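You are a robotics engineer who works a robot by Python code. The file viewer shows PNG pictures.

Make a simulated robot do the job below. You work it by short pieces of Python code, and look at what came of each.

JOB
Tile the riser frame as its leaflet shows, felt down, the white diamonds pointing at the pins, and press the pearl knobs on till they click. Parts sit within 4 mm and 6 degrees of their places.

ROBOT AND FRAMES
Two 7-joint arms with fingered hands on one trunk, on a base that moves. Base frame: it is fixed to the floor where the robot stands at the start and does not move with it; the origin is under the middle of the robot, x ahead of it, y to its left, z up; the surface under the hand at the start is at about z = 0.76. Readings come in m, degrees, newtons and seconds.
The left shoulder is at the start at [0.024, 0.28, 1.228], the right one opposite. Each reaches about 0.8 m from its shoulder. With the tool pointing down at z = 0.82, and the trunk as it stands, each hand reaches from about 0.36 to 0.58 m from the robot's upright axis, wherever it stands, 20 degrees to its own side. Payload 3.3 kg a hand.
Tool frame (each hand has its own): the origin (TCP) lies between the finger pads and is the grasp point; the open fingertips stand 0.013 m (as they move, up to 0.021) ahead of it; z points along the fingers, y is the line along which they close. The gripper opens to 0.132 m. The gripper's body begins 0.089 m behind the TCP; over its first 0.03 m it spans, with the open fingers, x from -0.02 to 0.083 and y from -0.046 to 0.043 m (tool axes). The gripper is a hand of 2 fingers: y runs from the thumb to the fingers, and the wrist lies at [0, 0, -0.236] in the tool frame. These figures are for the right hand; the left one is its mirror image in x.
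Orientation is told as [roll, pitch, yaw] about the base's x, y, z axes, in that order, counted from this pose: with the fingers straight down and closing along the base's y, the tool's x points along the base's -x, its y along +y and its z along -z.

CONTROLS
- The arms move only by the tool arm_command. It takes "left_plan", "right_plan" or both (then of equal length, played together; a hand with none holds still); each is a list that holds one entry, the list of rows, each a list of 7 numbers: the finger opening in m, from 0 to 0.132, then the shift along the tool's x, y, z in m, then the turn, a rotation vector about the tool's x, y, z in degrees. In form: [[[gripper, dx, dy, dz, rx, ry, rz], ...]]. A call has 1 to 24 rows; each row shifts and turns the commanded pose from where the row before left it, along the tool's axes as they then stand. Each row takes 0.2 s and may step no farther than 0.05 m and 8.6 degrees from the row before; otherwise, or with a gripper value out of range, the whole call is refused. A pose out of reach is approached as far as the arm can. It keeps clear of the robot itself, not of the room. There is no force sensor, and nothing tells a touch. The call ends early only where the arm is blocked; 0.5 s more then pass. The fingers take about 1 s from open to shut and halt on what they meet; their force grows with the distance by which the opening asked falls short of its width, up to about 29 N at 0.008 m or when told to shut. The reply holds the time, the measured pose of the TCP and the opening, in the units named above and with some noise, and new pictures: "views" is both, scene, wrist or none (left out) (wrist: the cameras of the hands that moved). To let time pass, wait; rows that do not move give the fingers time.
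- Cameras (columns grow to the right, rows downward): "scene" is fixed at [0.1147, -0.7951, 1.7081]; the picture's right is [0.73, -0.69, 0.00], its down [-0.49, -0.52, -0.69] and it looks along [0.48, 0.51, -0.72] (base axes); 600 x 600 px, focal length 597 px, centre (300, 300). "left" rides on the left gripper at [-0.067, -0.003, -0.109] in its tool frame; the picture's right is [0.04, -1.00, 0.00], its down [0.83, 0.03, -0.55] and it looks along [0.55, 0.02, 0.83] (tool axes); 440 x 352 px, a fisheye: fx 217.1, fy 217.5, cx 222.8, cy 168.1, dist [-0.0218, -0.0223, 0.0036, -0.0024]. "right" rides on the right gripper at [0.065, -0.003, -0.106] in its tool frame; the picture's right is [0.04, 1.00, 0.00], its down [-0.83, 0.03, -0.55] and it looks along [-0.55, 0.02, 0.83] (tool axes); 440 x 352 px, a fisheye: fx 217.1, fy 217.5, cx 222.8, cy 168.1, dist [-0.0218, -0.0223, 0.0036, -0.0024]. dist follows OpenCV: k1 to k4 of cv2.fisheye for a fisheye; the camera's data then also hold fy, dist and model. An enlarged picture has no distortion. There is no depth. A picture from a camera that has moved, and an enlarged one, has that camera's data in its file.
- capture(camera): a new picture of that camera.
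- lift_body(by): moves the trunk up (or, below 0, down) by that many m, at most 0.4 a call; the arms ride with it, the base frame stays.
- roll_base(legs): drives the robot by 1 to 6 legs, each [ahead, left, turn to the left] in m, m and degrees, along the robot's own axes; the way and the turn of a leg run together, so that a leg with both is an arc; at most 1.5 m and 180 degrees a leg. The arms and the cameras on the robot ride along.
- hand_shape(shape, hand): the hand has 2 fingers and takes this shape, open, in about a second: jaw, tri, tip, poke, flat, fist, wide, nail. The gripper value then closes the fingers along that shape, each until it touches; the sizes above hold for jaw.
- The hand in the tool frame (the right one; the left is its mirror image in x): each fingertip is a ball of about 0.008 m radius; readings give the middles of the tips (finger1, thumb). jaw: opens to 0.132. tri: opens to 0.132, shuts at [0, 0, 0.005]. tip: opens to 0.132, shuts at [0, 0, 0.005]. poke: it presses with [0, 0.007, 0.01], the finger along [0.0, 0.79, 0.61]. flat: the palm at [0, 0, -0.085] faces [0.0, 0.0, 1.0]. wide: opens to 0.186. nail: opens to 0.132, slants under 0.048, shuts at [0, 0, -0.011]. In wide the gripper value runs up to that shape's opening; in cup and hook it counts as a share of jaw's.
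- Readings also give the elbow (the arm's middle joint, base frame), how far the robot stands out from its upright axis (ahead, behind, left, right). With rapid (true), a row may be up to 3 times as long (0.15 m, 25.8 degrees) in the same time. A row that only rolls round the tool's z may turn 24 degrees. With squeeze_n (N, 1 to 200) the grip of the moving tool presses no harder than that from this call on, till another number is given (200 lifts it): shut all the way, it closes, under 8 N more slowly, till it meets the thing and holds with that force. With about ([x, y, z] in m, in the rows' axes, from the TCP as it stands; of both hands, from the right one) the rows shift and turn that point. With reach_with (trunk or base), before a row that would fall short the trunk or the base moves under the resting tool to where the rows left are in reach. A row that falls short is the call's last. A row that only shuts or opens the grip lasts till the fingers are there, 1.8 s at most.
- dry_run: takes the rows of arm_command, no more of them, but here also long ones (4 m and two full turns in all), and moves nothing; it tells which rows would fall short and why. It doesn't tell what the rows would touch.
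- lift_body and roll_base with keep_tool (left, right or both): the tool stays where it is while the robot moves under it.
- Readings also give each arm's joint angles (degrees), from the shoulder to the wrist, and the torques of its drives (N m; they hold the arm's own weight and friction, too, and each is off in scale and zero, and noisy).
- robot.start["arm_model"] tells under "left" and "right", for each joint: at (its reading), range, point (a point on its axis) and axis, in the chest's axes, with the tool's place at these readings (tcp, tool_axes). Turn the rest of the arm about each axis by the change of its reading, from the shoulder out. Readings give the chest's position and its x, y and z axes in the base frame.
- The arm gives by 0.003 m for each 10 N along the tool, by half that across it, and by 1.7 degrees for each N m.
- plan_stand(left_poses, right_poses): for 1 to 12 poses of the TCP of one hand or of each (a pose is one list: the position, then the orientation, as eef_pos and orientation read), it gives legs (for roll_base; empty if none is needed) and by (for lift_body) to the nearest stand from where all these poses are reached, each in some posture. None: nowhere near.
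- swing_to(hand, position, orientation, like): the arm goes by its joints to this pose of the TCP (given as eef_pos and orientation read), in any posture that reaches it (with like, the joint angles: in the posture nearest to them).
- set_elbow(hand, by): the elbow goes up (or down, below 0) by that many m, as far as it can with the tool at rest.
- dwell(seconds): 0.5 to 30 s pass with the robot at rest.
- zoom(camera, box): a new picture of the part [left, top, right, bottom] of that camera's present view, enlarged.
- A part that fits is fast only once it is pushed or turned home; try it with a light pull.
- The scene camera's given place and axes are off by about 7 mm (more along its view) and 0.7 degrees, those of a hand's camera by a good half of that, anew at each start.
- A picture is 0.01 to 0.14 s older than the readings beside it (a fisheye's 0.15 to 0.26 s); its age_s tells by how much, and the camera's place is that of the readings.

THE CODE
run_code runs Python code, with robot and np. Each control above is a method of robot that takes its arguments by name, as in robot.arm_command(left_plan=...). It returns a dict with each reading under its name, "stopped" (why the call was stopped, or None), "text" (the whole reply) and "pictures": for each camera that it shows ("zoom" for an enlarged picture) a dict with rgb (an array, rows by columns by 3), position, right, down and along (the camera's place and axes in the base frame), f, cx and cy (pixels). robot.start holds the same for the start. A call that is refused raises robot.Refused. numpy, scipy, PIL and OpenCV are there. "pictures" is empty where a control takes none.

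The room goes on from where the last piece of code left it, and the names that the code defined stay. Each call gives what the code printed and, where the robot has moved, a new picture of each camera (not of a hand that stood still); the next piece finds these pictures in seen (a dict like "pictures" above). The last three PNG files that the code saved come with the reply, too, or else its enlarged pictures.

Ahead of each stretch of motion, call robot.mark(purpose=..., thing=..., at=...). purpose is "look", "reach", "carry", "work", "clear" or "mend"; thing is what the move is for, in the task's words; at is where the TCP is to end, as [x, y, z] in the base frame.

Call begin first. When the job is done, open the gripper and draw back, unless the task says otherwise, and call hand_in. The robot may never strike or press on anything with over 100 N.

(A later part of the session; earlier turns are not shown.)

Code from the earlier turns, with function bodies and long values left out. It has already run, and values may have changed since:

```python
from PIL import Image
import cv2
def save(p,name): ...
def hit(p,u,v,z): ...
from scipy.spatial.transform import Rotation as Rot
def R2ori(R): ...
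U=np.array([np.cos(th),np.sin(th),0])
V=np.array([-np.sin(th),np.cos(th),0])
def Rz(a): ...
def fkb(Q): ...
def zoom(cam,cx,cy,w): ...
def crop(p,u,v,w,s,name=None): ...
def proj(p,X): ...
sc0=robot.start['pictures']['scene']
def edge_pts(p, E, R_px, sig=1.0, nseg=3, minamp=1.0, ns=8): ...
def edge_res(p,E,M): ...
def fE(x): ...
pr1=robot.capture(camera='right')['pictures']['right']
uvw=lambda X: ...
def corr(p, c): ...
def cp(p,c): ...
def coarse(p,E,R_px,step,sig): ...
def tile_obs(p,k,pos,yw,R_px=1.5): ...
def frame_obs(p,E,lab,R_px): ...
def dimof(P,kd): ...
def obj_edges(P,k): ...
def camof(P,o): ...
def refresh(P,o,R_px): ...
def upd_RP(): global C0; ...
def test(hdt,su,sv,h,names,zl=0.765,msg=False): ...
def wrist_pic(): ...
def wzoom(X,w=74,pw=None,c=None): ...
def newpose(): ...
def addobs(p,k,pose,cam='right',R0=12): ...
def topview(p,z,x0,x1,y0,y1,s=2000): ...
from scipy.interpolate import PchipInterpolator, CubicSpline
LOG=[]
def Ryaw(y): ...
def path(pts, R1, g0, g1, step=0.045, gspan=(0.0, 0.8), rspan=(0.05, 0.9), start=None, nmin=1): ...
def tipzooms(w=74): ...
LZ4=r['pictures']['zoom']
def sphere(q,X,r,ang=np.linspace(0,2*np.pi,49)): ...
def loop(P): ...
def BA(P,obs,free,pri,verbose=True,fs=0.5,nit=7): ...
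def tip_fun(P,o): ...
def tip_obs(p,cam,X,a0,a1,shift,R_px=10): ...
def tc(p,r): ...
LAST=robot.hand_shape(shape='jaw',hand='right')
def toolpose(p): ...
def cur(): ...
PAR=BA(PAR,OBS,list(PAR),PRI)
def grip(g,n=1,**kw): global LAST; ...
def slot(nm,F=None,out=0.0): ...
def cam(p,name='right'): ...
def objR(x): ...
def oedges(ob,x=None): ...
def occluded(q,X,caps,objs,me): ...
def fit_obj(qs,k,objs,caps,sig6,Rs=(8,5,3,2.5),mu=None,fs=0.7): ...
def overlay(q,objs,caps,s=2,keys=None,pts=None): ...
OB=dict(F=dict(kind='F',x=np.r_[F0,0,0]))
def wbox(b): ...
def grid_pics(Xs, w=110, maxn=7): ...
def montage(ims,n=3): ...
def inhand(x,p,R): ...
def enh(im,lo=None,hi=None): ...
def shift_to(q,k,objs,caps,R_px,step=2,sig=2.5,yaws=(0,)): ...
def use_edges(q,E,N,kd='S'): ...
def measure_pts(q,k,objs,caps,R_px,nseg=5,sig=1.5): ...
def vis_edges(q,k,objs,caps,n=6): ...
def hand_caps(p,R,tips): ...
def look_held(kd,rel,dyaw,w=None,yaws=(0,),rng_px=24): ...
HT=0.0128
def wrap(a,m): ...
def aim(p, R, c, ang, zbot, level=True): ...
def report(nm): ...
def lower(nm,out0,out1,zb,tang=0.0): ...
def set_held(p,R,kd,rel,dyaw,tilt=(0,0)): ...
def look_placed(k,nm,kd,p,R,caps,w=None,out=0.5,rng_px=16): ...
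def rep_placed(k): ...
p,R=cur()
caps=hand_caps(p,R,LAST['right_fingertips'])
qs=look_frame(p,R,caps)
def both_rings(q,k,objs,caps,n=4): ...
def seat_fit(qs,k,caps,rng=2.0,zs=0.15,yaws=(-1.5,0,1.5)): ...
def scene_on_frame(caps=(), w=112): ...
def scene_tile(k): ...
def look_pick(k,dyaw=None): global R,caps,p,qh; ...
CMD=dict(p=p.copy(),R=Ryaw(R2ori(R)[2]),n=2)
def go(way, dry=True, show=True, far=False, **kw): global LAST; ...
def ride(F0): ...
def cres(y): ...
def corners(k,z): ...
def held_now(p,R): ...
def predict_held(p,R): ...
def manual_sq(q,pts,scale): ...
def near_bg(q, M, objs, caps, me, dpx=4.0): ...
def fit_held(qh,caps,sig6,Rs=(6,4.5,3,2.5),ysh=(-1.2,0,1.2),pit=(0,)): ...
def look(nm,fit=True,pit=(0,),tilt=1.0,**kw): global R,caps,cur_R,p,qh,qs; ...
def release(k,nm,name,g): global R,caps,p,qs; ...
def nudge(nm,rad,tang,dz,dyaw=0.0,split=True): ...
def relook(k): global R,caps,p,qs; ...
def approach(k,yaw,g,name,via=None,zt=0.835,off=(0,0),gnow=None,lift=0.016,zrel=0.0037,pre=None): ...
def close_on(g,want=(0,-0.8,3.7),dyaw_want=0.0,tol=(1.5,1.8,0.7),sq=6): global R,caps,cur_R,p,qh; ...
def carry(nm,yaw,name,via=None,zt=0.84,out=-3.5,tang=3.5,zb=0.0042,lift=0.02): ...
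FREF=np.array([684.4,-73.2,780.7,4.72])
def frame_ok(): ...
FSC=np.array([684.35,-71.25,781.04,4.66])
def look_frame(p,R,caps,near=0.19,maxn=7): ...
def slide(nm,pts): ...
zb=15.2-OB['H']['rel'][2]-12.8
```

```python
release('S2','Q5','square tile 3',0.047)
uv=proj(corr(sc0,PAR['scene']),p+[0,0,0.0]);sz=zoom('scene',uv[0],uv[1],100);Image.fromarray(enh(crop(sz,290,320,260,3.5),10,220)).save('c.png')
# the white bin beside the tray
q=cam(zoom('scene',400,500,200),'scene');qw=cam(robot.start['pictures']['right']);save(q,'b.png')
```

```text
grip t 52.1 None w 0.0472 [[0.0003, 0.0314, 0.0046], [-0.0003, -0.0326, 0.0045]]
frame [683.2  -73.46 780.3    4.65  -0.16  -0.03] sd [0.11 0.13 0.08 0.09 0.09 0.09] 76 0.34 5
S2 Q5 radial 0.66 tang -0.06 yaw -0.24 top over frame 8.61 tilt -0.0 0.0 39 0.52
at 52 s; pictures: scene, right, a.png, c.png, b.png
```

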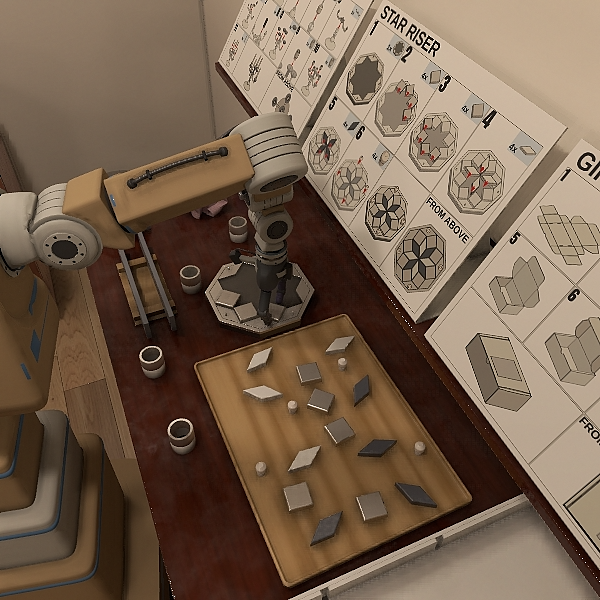

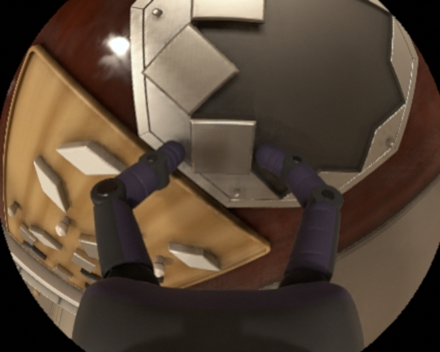

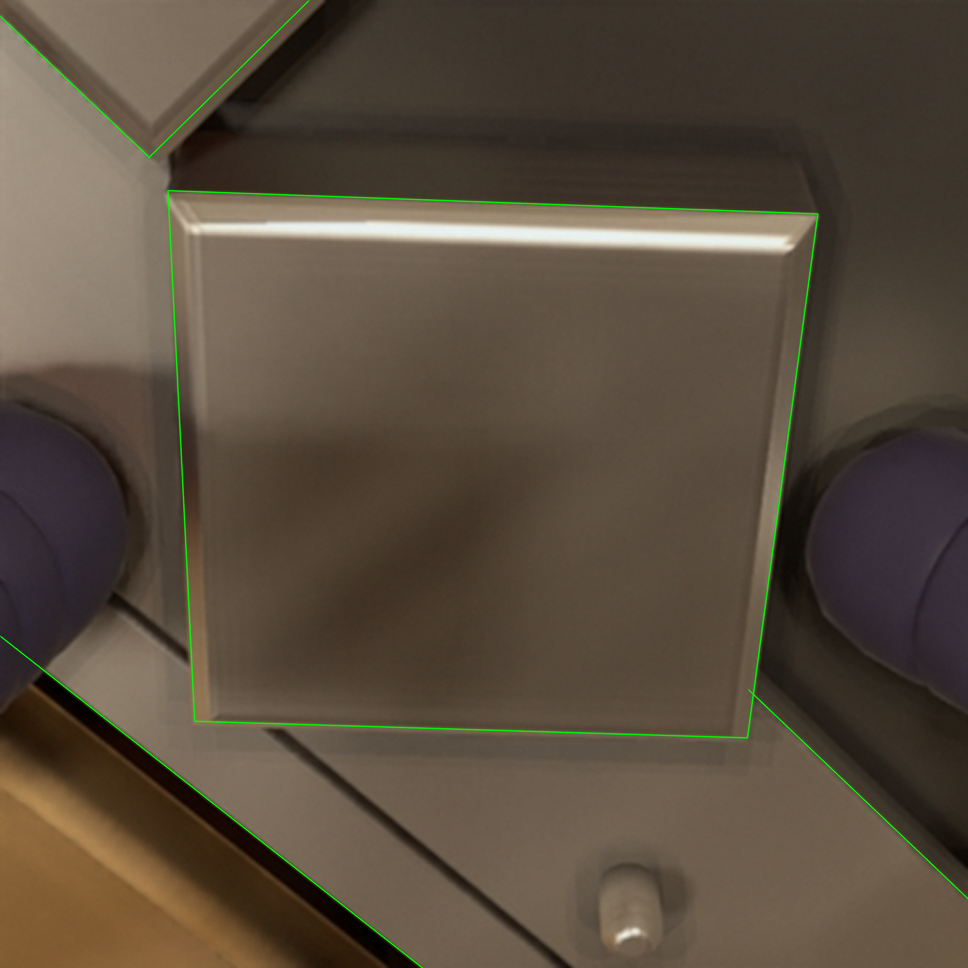

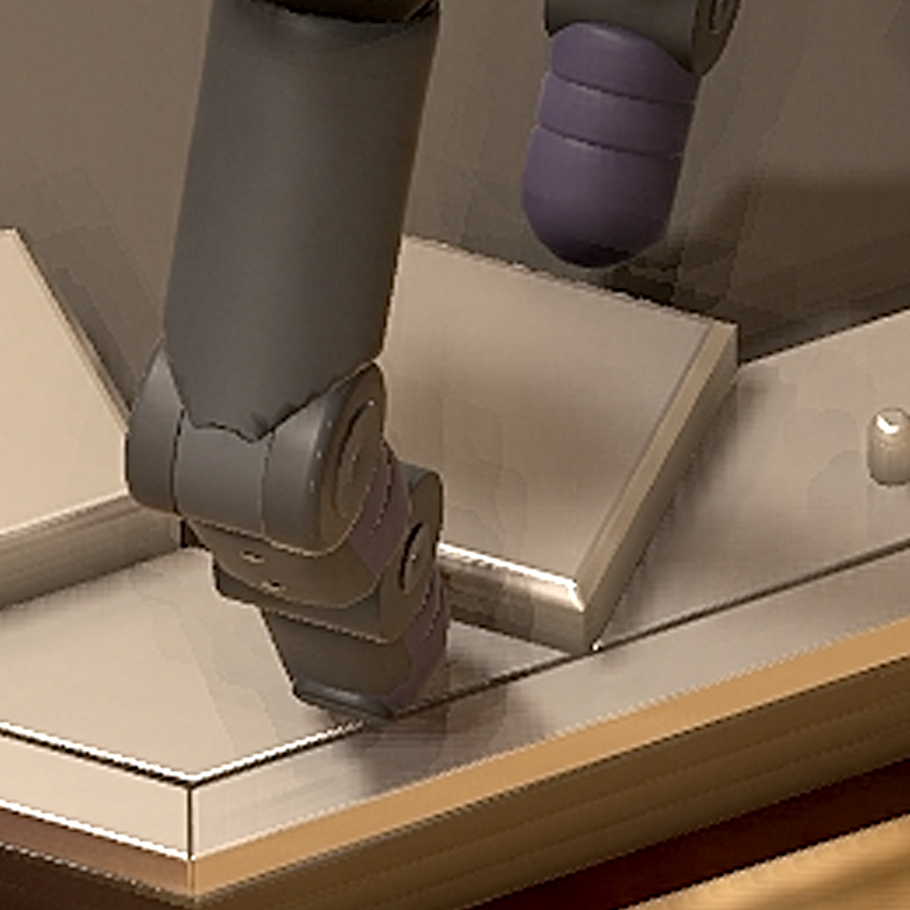

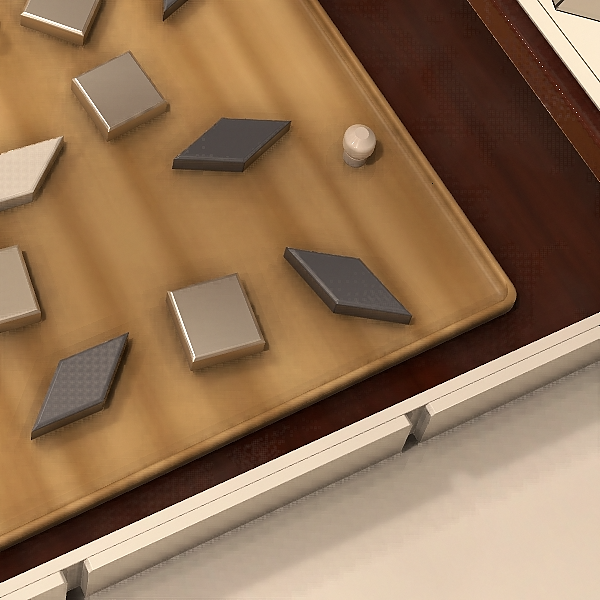

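```python
def fetch(k,yaw,nm,yaw2,n,kdname='square tile',g=0.051,gnow=0.047,via=None,via2=None,zt=0.835,zrel=0.0037,want=(0,-0.3,3.3),**kw):
    if not scene_tile(k): print('tile not where expected');return False
    if not approach(k,yaw,g,'%s %d'%(kdname,n),gnow=gnow,via=via,zt=zt,zrel=zrel,off=(0,0.5)): return False
    look_pick(k);h=OB['H']
    if h['n']<25 or h['med']>0.6 or np.abs(h['rel']-want).max()>4.5: print('check the pick');return False
    if not close_on(g,want=want,tol=(1.5,2.0,0.8)): return False
    h=OB['H']
    if h['n']<20 or h['med']>0.6: print('check the grip');return False
    if not frame_ok(): print('frame moved or hidden');return False
    if not carry(nm,yaw2,'%s %d to the riser frame'%(kdname,n),via=via2,**kw): return False
    look(nm);return True
fetch('S6',PAR['S6'][2]-90,'Q6',FREF[3]-22.5,4,zb=0.005)
```

```text
scene S6 shift [-0.13 -0.   -0.35] 39 0.21
t 54.8 stop None meas-cmd mm [-1.5 -0.8  0.4] deg [-0.2   0.11 -0.11] w 0.0506 tips [[0.0006, 0.0333, 0.0052], [0.0007, -0.0347, 0.0039]] q [21.9, 116.3, -114.1, 101.9, 1.5, 12.5, 112.0]
held [ 585.51 -364.18  778.87  -64.62   -0.05    1.77] sd [0.05 0.07 0.16 0.18 0.45 0.37] 44 0.22 in hand [0.6  0.57 4.67] 0.09
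t 55.5 stop None meas-cmd mm [-0.3  1.1 -1. ] deg [-0.08  0.06 -0.21] w 0.0506 tips [[0.0006, 0.0333, 0.0052], [0.0007, -0.0347, 0.0039]] q [21.9, 116.2, -113.7, 101.9, 1.2, 12.3, 112.1]
grip t 56.6 None w 0.0377 [[-0.0001, 0.0264, 0.0055], [-0.0001, -0.0269, 0.0044]]
held [ 586.32 -363.16  778.16  -64.66    0.34    1.48] sd [0.06 0.08 0.21 0.19 0.45 0.4 ] 33 0.21 in hand [-0.59 -0.33  2.5 ] 0.08
frame in scene moved [ 0.45  0.76 -0.74  0.02]
t 58.7 stop stopped in row 9 (right hand): the arm was blocked; the commanded pose is now the measured one meas-cmd mm [ -64.9 -106.7   37.5] deg [ -0.12   0.3  -20.83] w 0.0378 tips [[-0.0001, 0.0264, 0.0055], [-0.0001, -0.0269, 0.0044]] q [4.6, 123.2, -71.6, 109.0, -18.9, 15.4, 101.3]
at 59 s; pictures: scene, right, a.png, b.png
```

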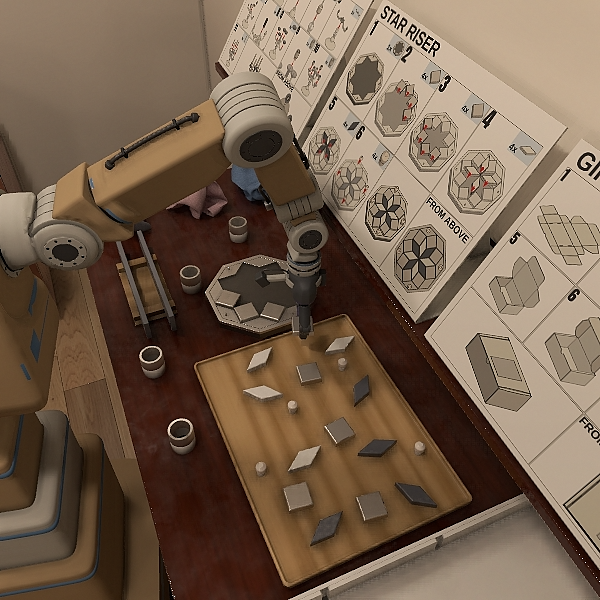

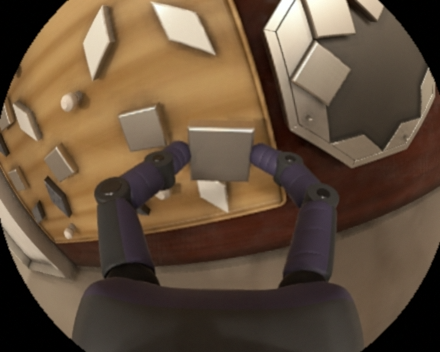

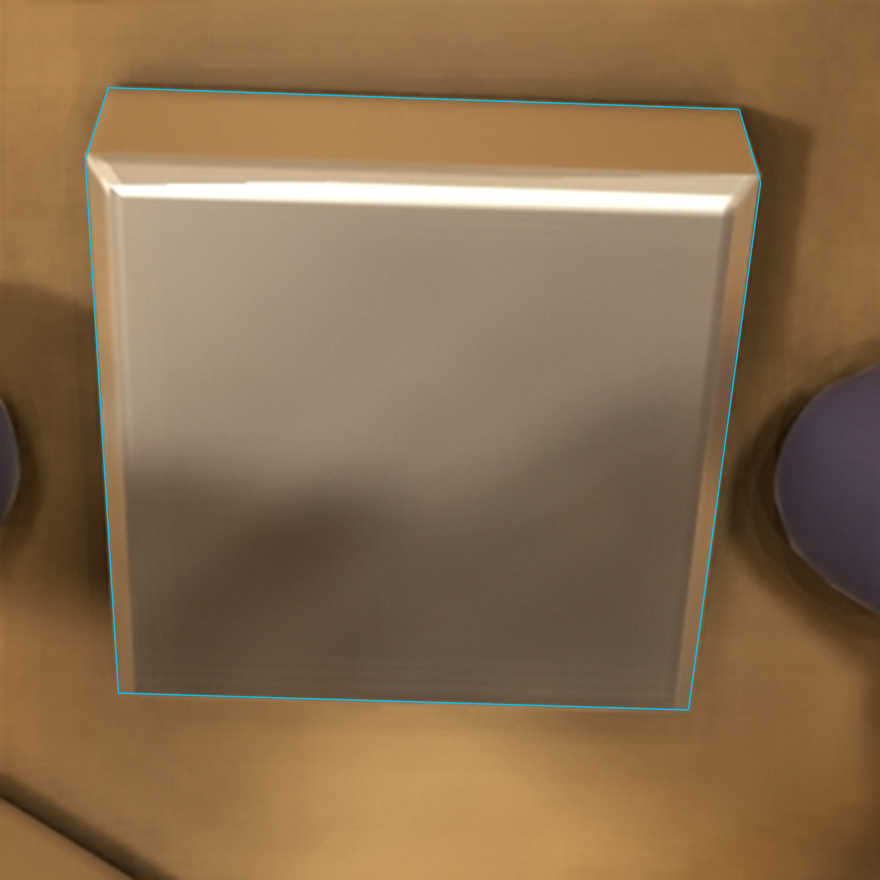

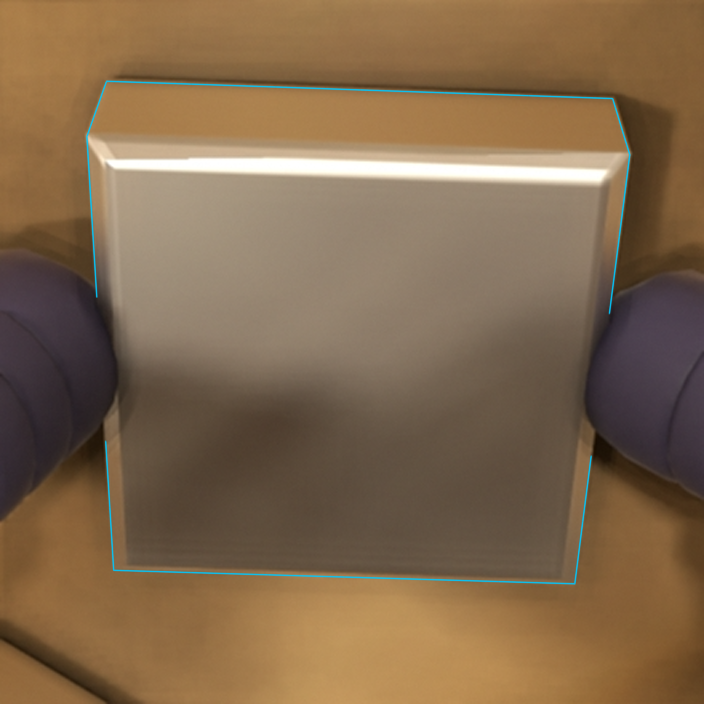

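```python
def hover_pose(nm,yaw,out,tang,zb):
    h=OB['H'];R1=Ryaw(yaw);F=FREF;c,ang=slot(nm,F,out=out);c=c+(Rz(ang)@[0,tang/1000,0])[:2]
    return np.r_[c,F[2]/1000+zb+HT]-R1@h['T'][0]/1000,R1
def frame_ok():
    Fk=OB['F']['x'].copy();OB['F']['x'][2]=FSC[2];q=scene_on_frame();OB['F']['x']=Fk;d=q['F'][:4]-FSC[:4];print('frame in scene moved',d.round(2));return np.abs(d).max()<1.5
def carry_on(nm,yaw,name,out=-3.5,tang=3.5,zb=0.005):
    T,R1=hover_pose(nm,yaw,out,tang,zb);p,R=CMD['p'],Ryaw(R2ori(CMD['R'])[2]);d=T-p;d[2]=0;u=d/np.linalg.norm(d)
    robot.mark(purpose='carry',thing=name,at=[float(T[0]),float(T[1]),0.796])
    way=path([np.r_[(T-u*0.025)[:2],0.83],T+[0,0,0.015]],R1,0,0,start=(p,R),step=0.032,rspan=(0.0,0.9))+[(0,T+[0,0,0.006],R1)]+[(0,T,R1)]*3
    return go(way,far=True)
if frame_ok() and carry_on('Q6',FREF[3]-22.5,'square tile 4 to the riser frame'): look('Q6')
```

```text
frame in scene moved [0.03 0.12 0.   0.06]
t 59.7 stop stopped in row 3 (right hand): the arm was blocked; the commanded pose is now the measured one meas-cmd mm [-54.3 -87.9  36.2] deg [ -0.19   0.06 -16.61] w 0.0378 tips [[-0.0001, 0.0264, 0.0055], [-0.0001, -0.0269, 0.0044]] q [2.0, 121.4, -65.2, 107.7, -22.2, 15.2, 99.1]
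at 60 s; pictures: scene, right, 900_zoom.png
```

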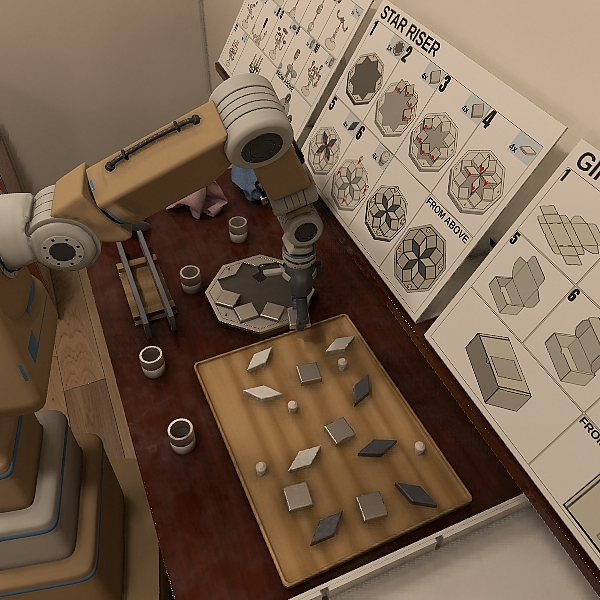

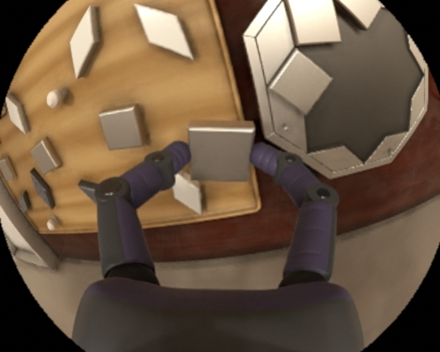

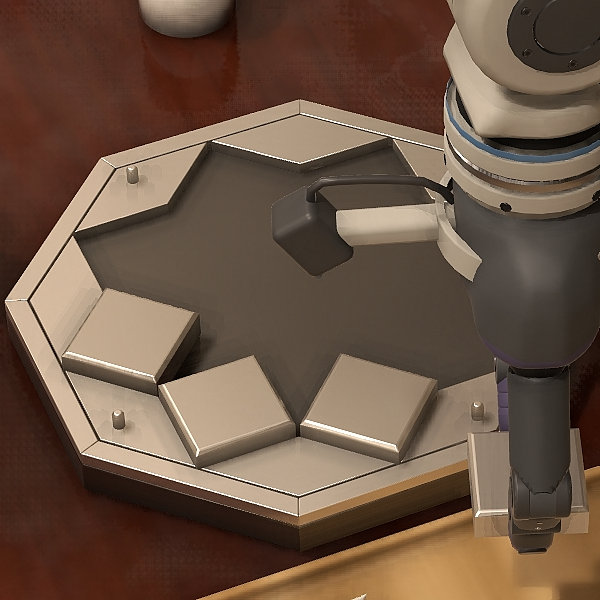

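```python
print(LAST['text']);print(np.array(LOG[-1][2]).round(4))
for w,r_,*_ in LOG: print(r_['t'],r_['robot x, y, heading'],r_['chest position'],r_['left_eef_pos'],r_['right_joint torques'],bool(r_['stopped']))
r=robot.zoom(camera='left',box=[230,40,320,130]);LZ5=r['pictures']['zoom'];Image.fromarray(np.hstack([cv2.resize(z['rgb'],None,fx=1.7,fy=1.7,interpolation=cv2.INTER_CUBIC) for z in (LZ4,LZ5)])).save('b.png')
r=robot.zoom(camera='scene',box=[0,30,380,410]);save(r['pictures']['zoom'],'c.png')
```

```text
t: 59.7
left_eef_pos: [0.2483, 0.2359, 1.0315]
left_orientation: [0.0, 0.1, 57.4]
left_width: 0.132
left_shape: jaw
left_fingertips: [[0.0005, 0.0737, 0.005], [0.0, -0.0746, 0.0047]]
left_joint angles: [124.5, -14.8, -89.1, 86.3, -83.7, 32.1, -76.7]
left_joint torques: [10.57, -0.27, 3.36, -2.25, 0.06, -0.21, 0.06]
left_elbow: [0.058, 0.3248, 1.3284]
right_eef_pos: [0.6624, -0.2195, 0.8376]
right_orientation: [-0.1, 0.1, -34.2]
right_width: 0.0378
right_shape: jaw
right_fingertips: [[-0.0001, 0.0264, 0.0055], [-0.0001, -0.0269, 0.0044]]
right_joint angles: [2.0, 121.4, -65.2, 107.7, -22.2, 15.2, 99.1]
right_joint torques: [2.95, 14.01, 2.98, -4.31, 0.52, 0.3, -0.01]
right_elbow: [0.5443, -0.2457, 1.3132]
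right joints allow a turn about the tool's z of: [80.0, -290.0]
trunk travel left (down, up): [-0.464, 0.297]
robot x, y, heading: [0.072, 0.0147, 57.4]
stands out: [0.374, 0.301, 0.343, 0.665]
chest position: [0.0742, 0.0199, 1.182]
chest axes: [[0.5397, 0.8413, -0.0297], [-0.8417, 0.5399, 0.0004], [0.0164, 0.0247, 0.9996]]
stopped in row 3 (right hand): the arm was blocked; the commanded pose is now the measured one
[[ 0.      0.0016  0.0128  0.0001 -0.248  -0.2131 -2.3141]
 [ 0.      0.0022  0.0257  0.001   0.      0.     -4.6292]
 [ 0.      0.0002  0.0283  0.0025  0.      0.     -5.0921]
 [ 0.     -0.0023  0.0281  0.004   0.      0.     -5.0921]
 [ 0.     -0.0036  0.0209  0.0089  0.      0.     -3.7034]
 [ 0.     -0.002   0.0082  0.006   0.      0.      0.    ]
 [ 0.      0.      0.      0.009   0.      0.     -0.    ]
 [ 0.      0.      0.      0.006   0.      0.      0.    ]
 [ 0.      0.      0.      0.      0.      0.      0.    ]
 [ 0.      0.      0.      0.      0.      0.      0.    ]]
7.3 [0.0719, 0.0147, 57.4] [0.0756, 0.0221, 1.1825] [0.2465, 0.2362, 1.0308] [8.04, 5.6, 3.33, -1.88, -0.14, 0.01, -0.01] True
11.4 [0.072, 0.0147, 57.4] [0.0765, 0.0202, 1.1829] [0.2485, 0.2355, 1.0298] [0.42, 10.19, 0.71, 1.52, 0.02, 0.02, -0.07] False
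13.6 [0.072, 0.0147, 57.4] [0.0765, 0.0201, 1.1829] [0.2485, 0.2355, 1.0298] [0.24, 10.48, 1.03, 1.53, -0.09, 0.06, 0.02] False
15.0 [0.072, 0.0147, 57.4] [0.0766, 0.0201, 1.1829] [0.2485, 0.2355, 1.0298] [-0.27, 9.85, 0.69, 1.55, 0.01, 0.03, -0.01] False
19.1 [0.072, 0.0147, 57.4] [0.0766, 0.0211, 1.1824] [0.2485, 0.2355, 1.0298] [6.53, 9.91, 5.21, 0.61, 0.05, -0.01, 0.0] False
20.4 [0.072, 0.0147, 57.4] [0.0764, 0.021, 1.1824] [0.2487, 0.2355, 1.0298] [5.76, 9.79, 4.76, 0.36, -0.13, 0.16, -0.03] False
21.7 [0.072, 0.0147, 57.4] [0.0763, 0.0211, 1.1825] [0.2486, 0.2356, 1.0298] [4.3, 9.42, 3.95, 0.82, -0.19, 0.27, -0.05] False
22.5 [0.072, 0.0147, 57.4] [0.0762, 0.0211, 1.1825] [0.2486, 0.2356, 1.0298] [5.03, 8.03, 4.03, 0.68, -0.21, 0.35, -0.05] False
27.2 [0.072, 0.0147, 57.4] [0.0749, 0.019, 1.181] [0.2484, 0.2354, 1.0298] [-6.78, 6.59, 0.53, 0.06, -0.12, -0.05, 0.03] False
27.8 [0.072, 0.0147, 57.4] [0.075, 0.019, 1.181] [0.2485, 0.2354, 1.0298] [-6.17, 6.89, 0.22, -0.09, 0.06, 0.01, 0.0] False
32.4 [0.072, 0.0147, 57.4] [0.0771, 0.0202, 1.1827] [0.2486, 0.2356, 1.0298] [4.42, 11.13, 4.16, 0.67, 0.54, 0.25, 0.01] False
34.4 [0.072, 0.0146, 57.4] [0.0773, 0.0207, 1.1823] [0.2485, 0.2351, 1.03] [7.21, 8.15, 2.88, -0.45, -0.31, 0.21, -0.05] False
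35.9 [0.072, 0.0147, 57.4] [0.0773, 0.0206, 1.1825] [0.2486, 0.2356, 1.0298] [5.6, 12.21, 3.47, 0.0, -0.07, 0.11, 0.0] False
37.2 [0.072, 0.0147, 57.4] [0.0772, 0.0206, 1.1825] [0.2486, 0.2356, 1.0298] [5.0, 11.41, 3.51, 0.05, -0.2, 0.15, 0.02] False
38.1 [0.072, 0.0147, 57.4] [0.0769, 0.0206, 1.1825] [0.2485, 0.2356, 1.0298] [4.72, 10.37, 2.69, 0.19, 0.17, 0.32, -0.03] False
38.6 [0.072, 0.0147, 57.4] [0.0767, 0.0205, 1.1825] [0.2484, 0.2354, 1.0299] [4.69, 9.44, 3.85, -0.1, 0.72, 0.14, 0.03] False
41.4 [0.072, 0.0147, 57.4] [0.077, 0.0206, 1.1825] [0.2485, 0.2355, 1.0299] [4.41, 9.64, 2.64, 0.75, 0.17, 0.52, -0.01] False
45.5 [0.072, 0.0147, 57.4] [0.0759, 0.0204, 1.1815] [0.2484, 0.2356, 1.0298] [-3.15, 10.37, -0.77, 1.37, -0.12, 0.08, 0.01] False
49.8 [0.072, 0.0147, 57.4] [0.0766, 0.0203, 1.1823] [0.2486, 0.2356, 1.0299] [3.9, 12.76, 3.47, -0.97, -0.07, 0.13, -0.02] False
51.1 [0.072, 0.0147, 57.4] [0.0765, 0.0206, 1.1823] [0.2486, 0.2357, 1.0298] [3.61, 14.12, 2.41, -1.15, -0.62, -0.11, -0.03] False
54.8 [0.072, 0.0147, 57.4] [0.0772, 0.0201, 1.1821] [0.2485, 0.2355, 1.0298] [-2.47, 13.21, -0.21, -1.66, -0.12, 0.02, 0.03] False
55.5 [0.072, 0.0147, 57.4] [0.0772, 0.0202, 1.1821] [0.2486, 0.2355, 1.0298] [-2.74, 12.81, -0.23, -1.29, -0.15, 0.07, 0.06] False
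58.7 [0.072, 0.0147, 57.4] [0.0747, 0.0188, 1.1813] [0.2485, 0.2355, 1.0298] [2.55, 13.88, 1.57, -2.08, 0.15, 0.13, 0.02] True
59.7 [0.072, 0.0147, 57.4] [0.0742, 0.0199, 1.182] [0.2483, 0.2359, 1.0315] [2.95, 14.01, 2.98, -4.31, 0.52, 0.3, -0.01] True
at 60 s; pictures: b.png, c.png
```

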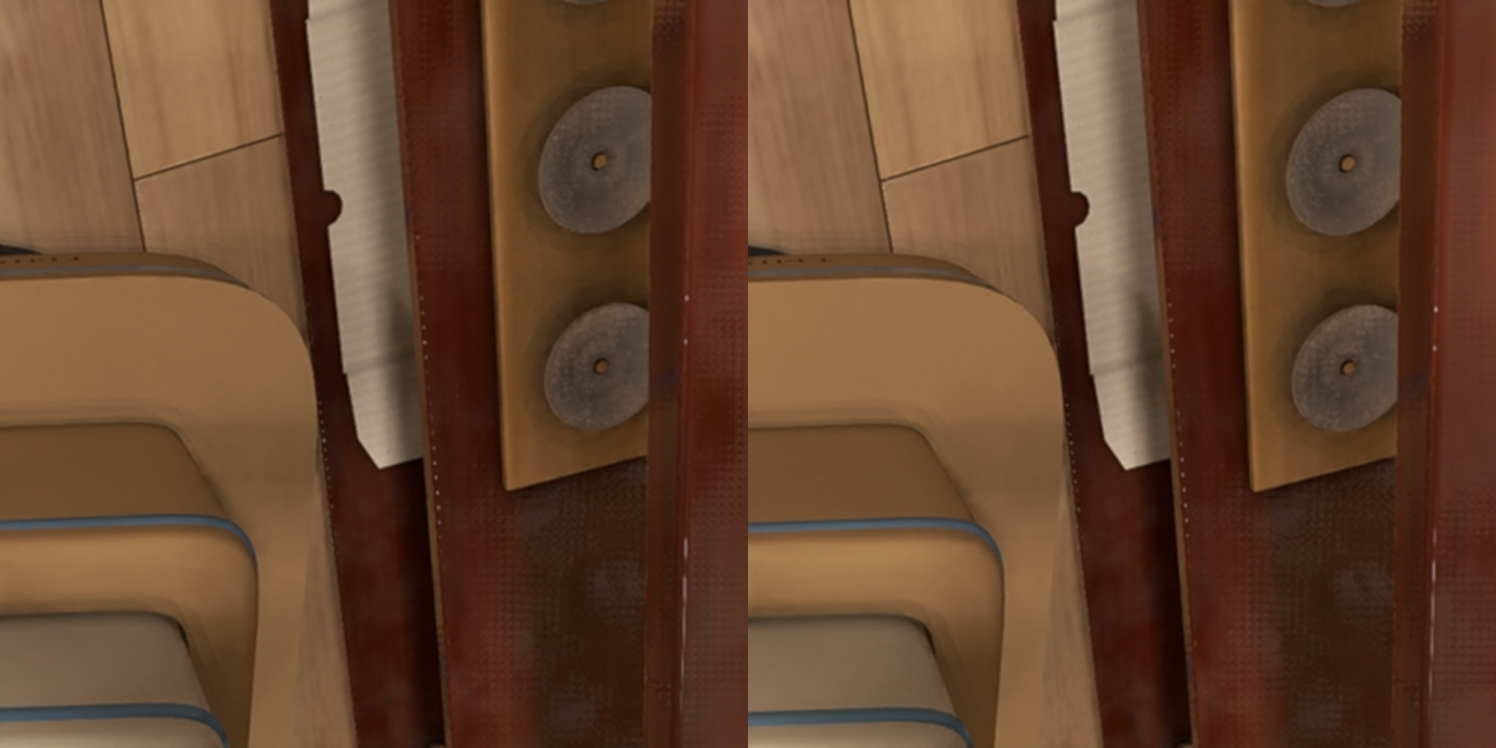

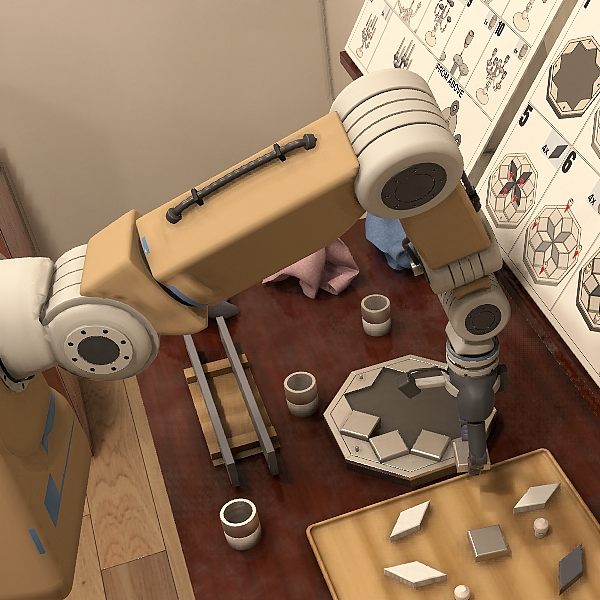

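```python
def path(pts,R1,g0,g1,step=0.04,gspan=(0.0,0.8),rspan=(0.05,0.9),start=None,nmin=1,ramp=2.6):
    p0,Ra=start or cur();P=np.vstack([p0]+[np.array(x,float) for x in pts])
    s=np.r_[0,np.cumsum(np.linalg.norm(np.diff(P,axis=0),axis=1)+1e-6)]
    f=PchipInterpolator(s,P);ss=np.linspace(0,s[-1],400);X=f(ss);arc=np.r_[0,np.cumsum(np.linalg.norm(np.diff(X,axis=0),axis=1)+1e-12)];L=arc[-1]
    rv=Rot.from_matrix(Ra.T@R1).as_rotvec()
    for n in range(nmin,40):
        w=np.minimum(1,np.minimum(np.arange(n)+0.9,np.arange(n)[::-1]+0.9)/ramp);t=np.cumsum(w)/w.sum()
        w2=np.minimum(1,np.minimum(np.arange(n)+1,np.arange(n)[::-1]+0.6)/1.6);tr=np.cumsum(w2)/w2.sum()
        if np.diff(np.r_[0,t]).max()*L<=step and np.diff(np.r_[0,tr]).max()*np.degrees(np.linalg.norm(rv))<=8.4: break
    way=[]
    for ti,ri in zip(t,tr):
        x=f(np.interp(ti*L,arc,ss));g=g0+(g1-g0)*np.clip((ti-gspan[0])/(gspan[1]-gspan[0]),0,1)
        way.append((g,x,Ra@Rot.from_rotvec(rv*ri).as_matrix()))
    return way
def carry_on(nm,yaw,name,out=-3.5,tang=3.5,zb=0.005):
    T,R1=hover_pose(nm,yaw,out,tang,zb);p,R=CMD['p'],CMD['R'];d=T-p;d[2]=0;u=d/np.linalg.norm(d)
    robot.mark(purpose='carry',thing=name,at=[float(T[0]),float(T[1]),0.796])
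    way=[(0,p,R)]*2+path([np.r_[(T-u*0.025)[:2],max(0.83,T[2]+0.02)],T+[0,0,0.015]],R1,0,0,start=(p,R),step=0.028,ramp=3.0)+[(0,T+[0,0,0.006],R1)]+[(0,T,R1)]*3
    return go(way,far=True)
if carry_on('Q6',FREF[3]-22.5,'square tile 4 to the riser frame'): look('Q6')
```

```text
t 60.9 stop stopped in row 4 (right hand): the arm was blocked; the commanded pose is now the measured one meas-cmd mm [-56.1 -86.2  34.5] deg [ -0.1    0.32 -16.28] w 0.0378 tips [[-0.0001, 0.0264, 0.0055], [-0.0001, -0.0269, 0.0044]] q [1.8, 121.2, -64.8, 107.6, -22.5, 15.4, 99.0]
at 61 s; pictures: scene
```

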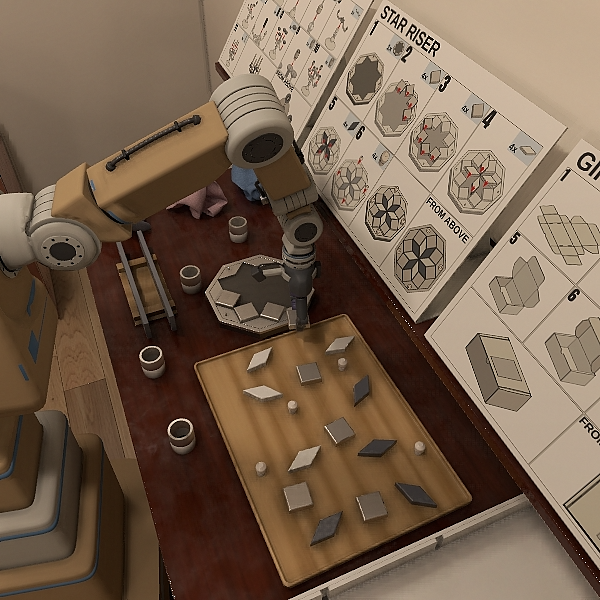

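```python
print(LAST['text']);print(np.array(LOG[-1][2]).round(4)[:6])
pl=robot.capture(camera='left')['pictures']['left'];pw=wrist_pic()
Image.fromarray(np.hstack([cv2.resize(z['rgb'],None,fx=2,fy=2,interpolation=cv2.INTER_CUBIC) for z in (pl,pw)])).save('a.png')
r=robot.zoom(camera='scene',box=[190,60,390,360]);Image.fromarray(cv2.resize(r['pictures']['zoom']['rgb'],None,fx=1.7,fy=1.7,interpolation=cv2.INTER_CUBIC)).save('c.png')
for d in [(0,0.01,0),(0,-0.01,0),(0.01,0,0),(0,0,-0.01),(0,0.1,0.0)]: print(d,robot.dry_run(right_plan=[[[0,*d,0,0,0]]])['text'][:150])
```

```text
t: 60.9
left_eef_pos: [0.2478, 0.2373, 1.031]
left_orientation: [0.0, 0.1, 57.4]
left_width: 0.132
left_shape: jaw
left_fingertips: [[0.0005, 0.0737, 0.005], [0.0, -0.0746, 0.0047]]
left_joint angles: [124.5, -14.8, -89.2, 86.2, -83.8, 32.2, -76.8]
left_joint torques: [11.58, 0.58, 3.6, -2.33, 0.06, -0.14, 0.1]
left_elbow: [0.058, 0.3248, 1.3284]
right_eef_pos: [0.6628, -0.2187, 0.8352]
right_orientation: [-0.3, 0.3, -34.1]
right_width: 0.0378
right_shape: jaw
right_fingertips: [[-0.0001, 0.0264, 0.0055], [-0.0001, -0.0269, 0.0044]]
right_joint angles: [1.8, 121.2, -64.8, 107.6, -22.5, 15.4, 99.0]
right_joint torques: [2.76, 14.23, 2.96, -4.31, 0.37, 0.33, 0.0]
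right_elbow: [0.5438, -0.247, 1.309]
right joints allow a turn about the tool's z of: [80.0, -290.0]
trunk travel left (down, up): [-0.464, 0.297]
robot x, y, heading: [0.072, 0.0147, 57.4]
stands out: [0.375, 0.301, 0.343, 0.665]
chest position: [0.0746, 0.0201, 1.182]
chest axes: [[0.5397, 0.8413, -0.03], [-0.8417, 0.5399, 0.0006], [0.0167, 0.0249, 0.9996]]
stopped in row 4 (right hand): the arm was blocked; the commanded pose is now the measured one
[[ 0.      0.      0.      0.      0.      0.      0.    ]
 [ 0.      0.      0.      0.      0.      0.      0.    ]
 [ 0.      0.0004  0.0085  0.0001 -0.0246 -0.0002 -2.0763]
 [ 0.      0.0002  0.0179  0.0007 -0.0393 -0.0004 -3.3221]
 [ 0.     -0.0013  0.0272  0.0025 -0.0393 -0.0004 -3.3221]
 [ 0.     -0.0028  0.0269  0.0044 -0.0393 -0.0004 -3.3221]]
(0, 0.01, 0) every row is in reach
right fingertips at the last pose, as now bent (base frame): [[0.683, -0.188, 0.831], [0.654, -0.232, 0.832]]
(0, -0.01, 0) every row is in reach
right fingertips at the last pose, as now bent (base frame): [[0.672, -0.205, 0.831], [0.642, -0.249, 0.832]]
(0.01, 0, 0) every row is in reach
right fingertips at the last pose, as now bent (base frame): [[0.669, -0.191, 0.831], [0.64, -0.235, 0.832]]
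(0, 0, -0.01) every row is in reach
right fingertips at the last pose, as now bent (base frame): [[0.678, -0.197, 0.841], [0.648, -0.24, 0.842]]
(0, 0.1, 0.0) every row is in reach
right fingertips at the last pose, as now bent (base frame): [[0.734, -0.114, 0.83], [0.704, -0.158, 0.832]]
at 61 s; pictures: scene, a.png, c.png
```

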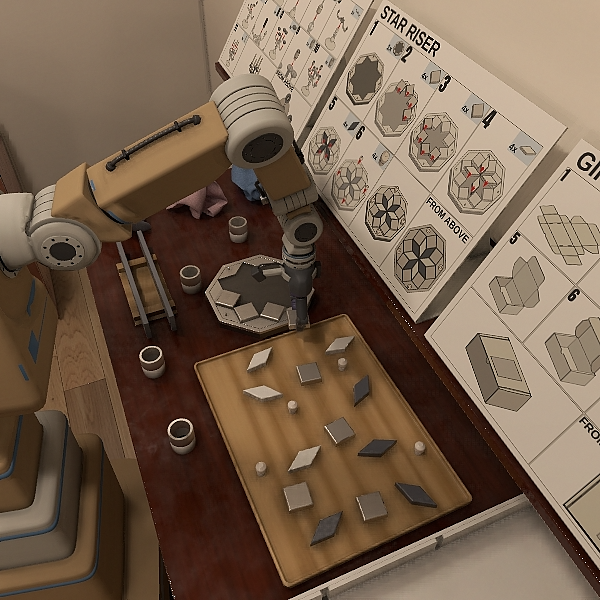

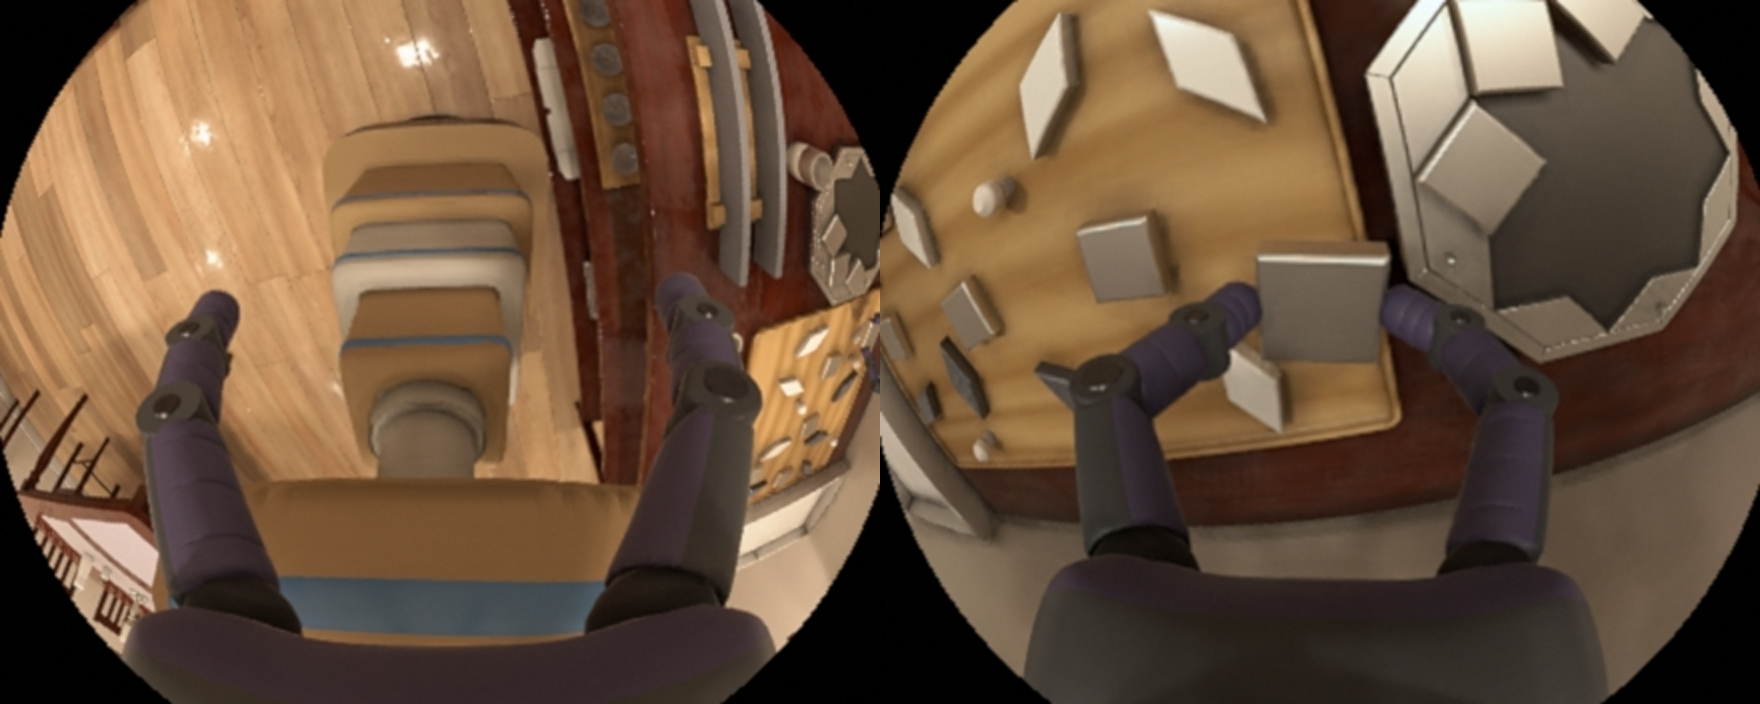

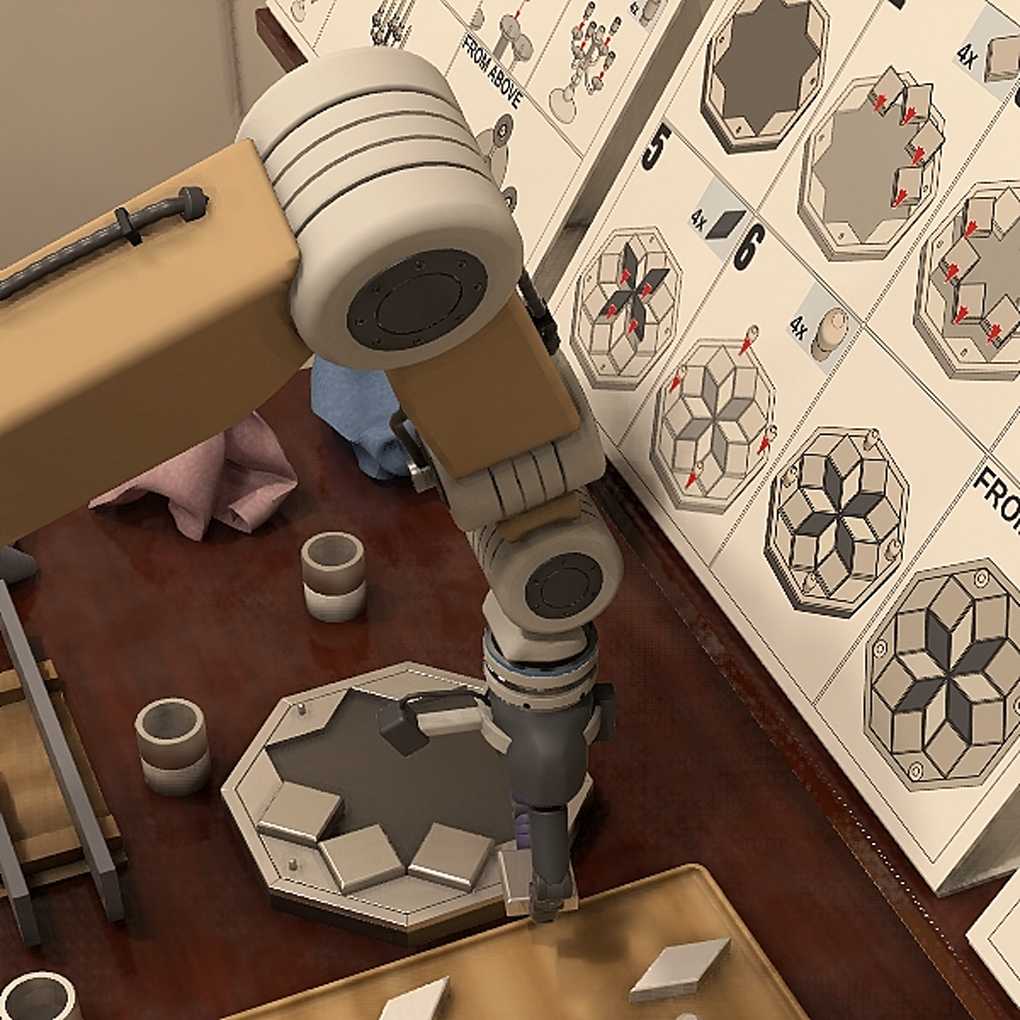

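```python
for i in range(2):
    LAST=robot.dwell(seconds=1.0)
    print({k:LAST[k] for k in ['t','stopped','right_eef_pos','right_orientation','right_joint angles','right_joint torques','left_eef_pos','left_joint torques','chest position']})
```

```text
{'t': 61.9, 'stopped': None, 'right_eef_pos': [0.6628, -0.2186, 0.8352], 'right_orientation': [-0.3, 0.3, -34.1], 'right_joint angles': [1.8, 121.2, -64.8, 107.6, -22.5, 15.4, 99.0], 'right_joint torques': [2.87, 14.32, 2.8, -4.29, 0.36, 0.32, 0.0], 'left_eef_pos': [0.2478, 0.2373, 1.031], 'left_joint torques': [11.55, 0.44, 3.64, -2.18, 0.09, -0.17, 0.04], 'chest position': [0.0746, 0.0201, 1.182]}
{'t': 62.9, 'stopped': None, 'right_eef_pos': [0.6628, -0.2185, 0.8352], 'right_orientation': [-0.3, 0.3, -34.1], 'right_joint angles': [1.8, 121.2, -64.9, 107.6, -22.4, 15.4, 99.0], 'right_joint torques': [3.14, 14.5, 2.34, -4.09, 0.26, 0.3, 0.0], 'left_eef_pos': [0.2477, 0.2372, 1.0308], 'left_joint torques': [12.91, 0.75, 4.19, -2.39, 0.07, -0.2, 0.09], 'chest position': [0.0731, 0.0208, 1.1829]}
at 63 s; pictures: scene
```

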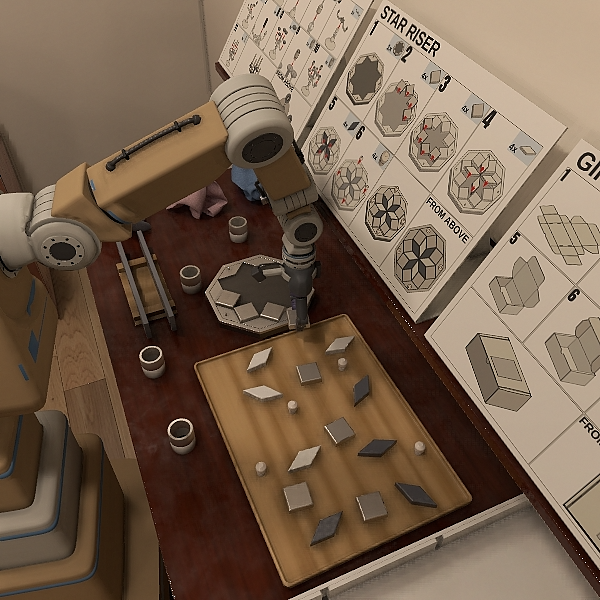

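```python
RS=[robot.start]+[l[1] for l in LOG]+[LAST]
Q=np.array([r_['right_joint angles'] for r_ in RS]);TQ=np.array([r_['right_joint torques'] for r_ in RS])
pp,RR,ax,pt=fkb(Q);g=np.array([0,0,-9.81])
bodies=[(2,pt[:,3]),(3,(pt[:,3]+pt[:,4])/2),(4,pt[:,5]),(6,pp-RR[:,:,2]*0.15)]
ok=np.array([r_['stopped'] is None for r_ in RS]);ok[-1]=False
for j in range(6):
    A=np.stack([-np.einsum('ni,ni->n',ax[:,j],np.cross(X-pt[:,j],g))*(j<=b) for b,X in bodies]+[np.ones(len(Q))],1)
    if j==0: print('t',[r_['t'] for r_ in RS][-6:])
    c_=np.linalg.solve(A[ok].T@A[ok]+np.diag([.5,.5,.5,.5,1e-3]),A[ok].T@TQ[ok,j]+np.r_[.5*np.array([2,1,.8,1.2]),0]);res=TQ[:,j]-A@c_
    print(j+1,c_.round(2),'rms',res[ok].std().round(2),'first stop',res[1].round(2),'last',res[-6:].round(2))
```

```text
t [54.8, 55.5, 58.7, 59.7, 60.9, 62.9]
1 [2.07 1.03 0.66 0.85 0.1 ] rms 0.45 first stop 0.48 last [-0.06 -0.38  0.96  0.67  0.44  0.83]
2 [1.31 1.11 0.77 0.96 1.01] rms 0.8 first stop -0.75 last [ 0.27 -0.14  0.52  0.6   0.82  1.09]
3 [ 1.93  0.74  0.55  1.06 -0.41] rms 0.36 first stop -0.03 last [0.12 0.07 0.18 1.33 1.3  0.69]
4 [2.   0.96 0.56 0.94 0.12] rms 0.25 first stop 0.14 last [-0.19  0.17 -0.4  -2.66 -2.67 -2.45]
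5 [ 2.    1.    0.63  0.83 -0.03] rms 0.29 first stop -0.14 last [-0.14 -0.17  0.13  0.5   0.36  0.25]
6 [2.   1.   0.8  1.17 0.14] rms 0.15 first stop -0.11 last [-0.12 -0.07 -0.01  0.17  0.19  0.16]
at 63 s; pictures: none, as the robot has not moved
```

```python
res=np.array([0.6,0.75,1.2,-2.6,0.37,0.17]);sg=np.array([.45,.8,.36,.25,.29,.15])
for nm,X,b in [('elbow+',pt[-1,3]*0.5+pt[-1,4]*0.5,3),('j5',pt[-1,4],3),('j6',pt[-1,5],4),('j7',pt[-1,6],5),('tcp',pp[-1],6)]:
    J=np.array([-np.cross(ax[-1,j],X-pt[-1,j])*(j<=b) for j in range(6)]);F_=np.linalg.lstsq(J/sg[:,None],res/sg,rcond=None)[0]
    Fb=Rz(57.4)@F_;Xb=Rz(57.4)@X+np.array([0.0765,0.0204,1.1823]);print(nm,uvw(Xb),'force u,v,z',np.round([Fb@U,Fb@V,Fb[2]],1),'chi',np.linalg.norm((J@F_-res)/sg).round(1))
q=cam(sc0,'scene')
for z in [0.76,1.0,1.05,1.1,1.15,1.2,1.25]: print(z,[uvw(hit(q,u,v,z)) for u,v in [(216,68),(300,180),(420,343),(525,493)]])
r=robot.zoom(camera='scene',box=[200,30,400,300]);LG=cam(r['pictures']['zoom'],'scene')
Image.fromarray(np.hstack([cv2.resize(z['rgb'],None,fx=2,fy=2,interpolation=cv2.INTER_CUBIC) for z in (robot.start['pictures']['right'],pr1)])).save('a.png')
r=robot.zoom(camera='scene',box=[380,280,600,560]);save(r['pictures']['zoom'],'b.png');LG2=cam(r['pictures']['zoom'],'scene')
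```

```text
elbow+ (np.float64(0.6383), np.float64(-0.0181), np.float64(1.23)) force u,v,z [-26.   -5.6  -8.4] chi 2.4
j5 (np.float64(0.6799), np.float64(0.0181), np.float64(1.147)) force u,v,z [-14.7  -5.5  -1.3] chi 1.7
j6 (np.float64(0.6988), np.float64(0.0182), np.float64(1.078)) force u,v,z [-11.6  -4.2   0.9] chi 1.1
j7 (np.float64(0.699), np.float64(0.0197), np.float64(1.023)) force u,v,z [-7.4 -2.5 -1.7] chi 4.2
tcp (np.float64(0.6995), np.float64(0.0248), np.float64(0.842)) force u,v,z [-1.8 -0.6 -7.7] chi 6.6
0.76 [(np.float64(0.9243), np.float64(1.2755), np.float64(0.76)), (np.float64(0.928), np.float64(0.5397), np.float64(0.76)), (np.float64(0.9269), np.float64(-0.0879), np.float64(0.76)), (np.float64(0.9178), np.float64(-0.4405), np.float64(0.76))]
1.0 [(np.float64(0.7847), np.float64(0.7704), np.float64(1.0)), (np.float64(0.7875), np.float64(0.2215), np.float64(1.0)), (np.float64(0.7866), np.float64(-0.2466), np.float64(1.0)), (np.float64(0.7798), np.float64(-0.5097), np.float64(1.0))]
1.05 [(np.float64(0.7556), np.float64(0.6651), np.float64(1.05)), (np.float64(0.7582), np.float64(0.1552), np.float64(1.05)), (np.float64(0.7574), np.float64(-0.2797), np.float64(1.05)), (np.float64(0.7511), np.float64(-0.5241), np.float64(1.05))]
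1.1 [(np.float64(0.7265), np.float64(0.5599), np.float64(1.1)), (np.float64(0.7289), np.float64(0.0889), np.float64(1.1)), (np.float64(0.7282), np.float64(-0.3128), np.float64(1.1)), (np.float64(0.7224), np.float64(-0.5385), np.float64(1.1))]
1.15 [(np.float64(0.6975), np.float64(0.4547), np.float64(1.15)), (np.float64(0.6996), np.float64(0.0226), np.float64(1.15)), (np.float64(0.699), np.float64(-0.3458), np.float64(1.15)), (np.float64(0.6936), np.float64(-0.5529), np.float64(1.15))]
1.2 [(np.float64(0.6684), np.float64(0.3494), np.float64(1.2)), (np.float64(0.6704), np.float64(-0.0437), np.float64(1.2)), (np.float64(0.6698), np.float64(-0.3789), np.float64(1.2)), (np.float64(0.6649), np.float64(-0.5673), np.float64(1.2))]
1.25 [(np.float64(0.6393), np.float64(0.2442), np.float64(1.25)), (np.float64(0.6411), np.float64(-0.1099), np.float64(1.25)), (np.float64(0.6406), np.float64(-0.412), np.float64(1.25)), (np.float64(0.6362), np.float64(-0.5817), np.float64(1.25))]
at 63 s; pictures: a.png, b.png
```

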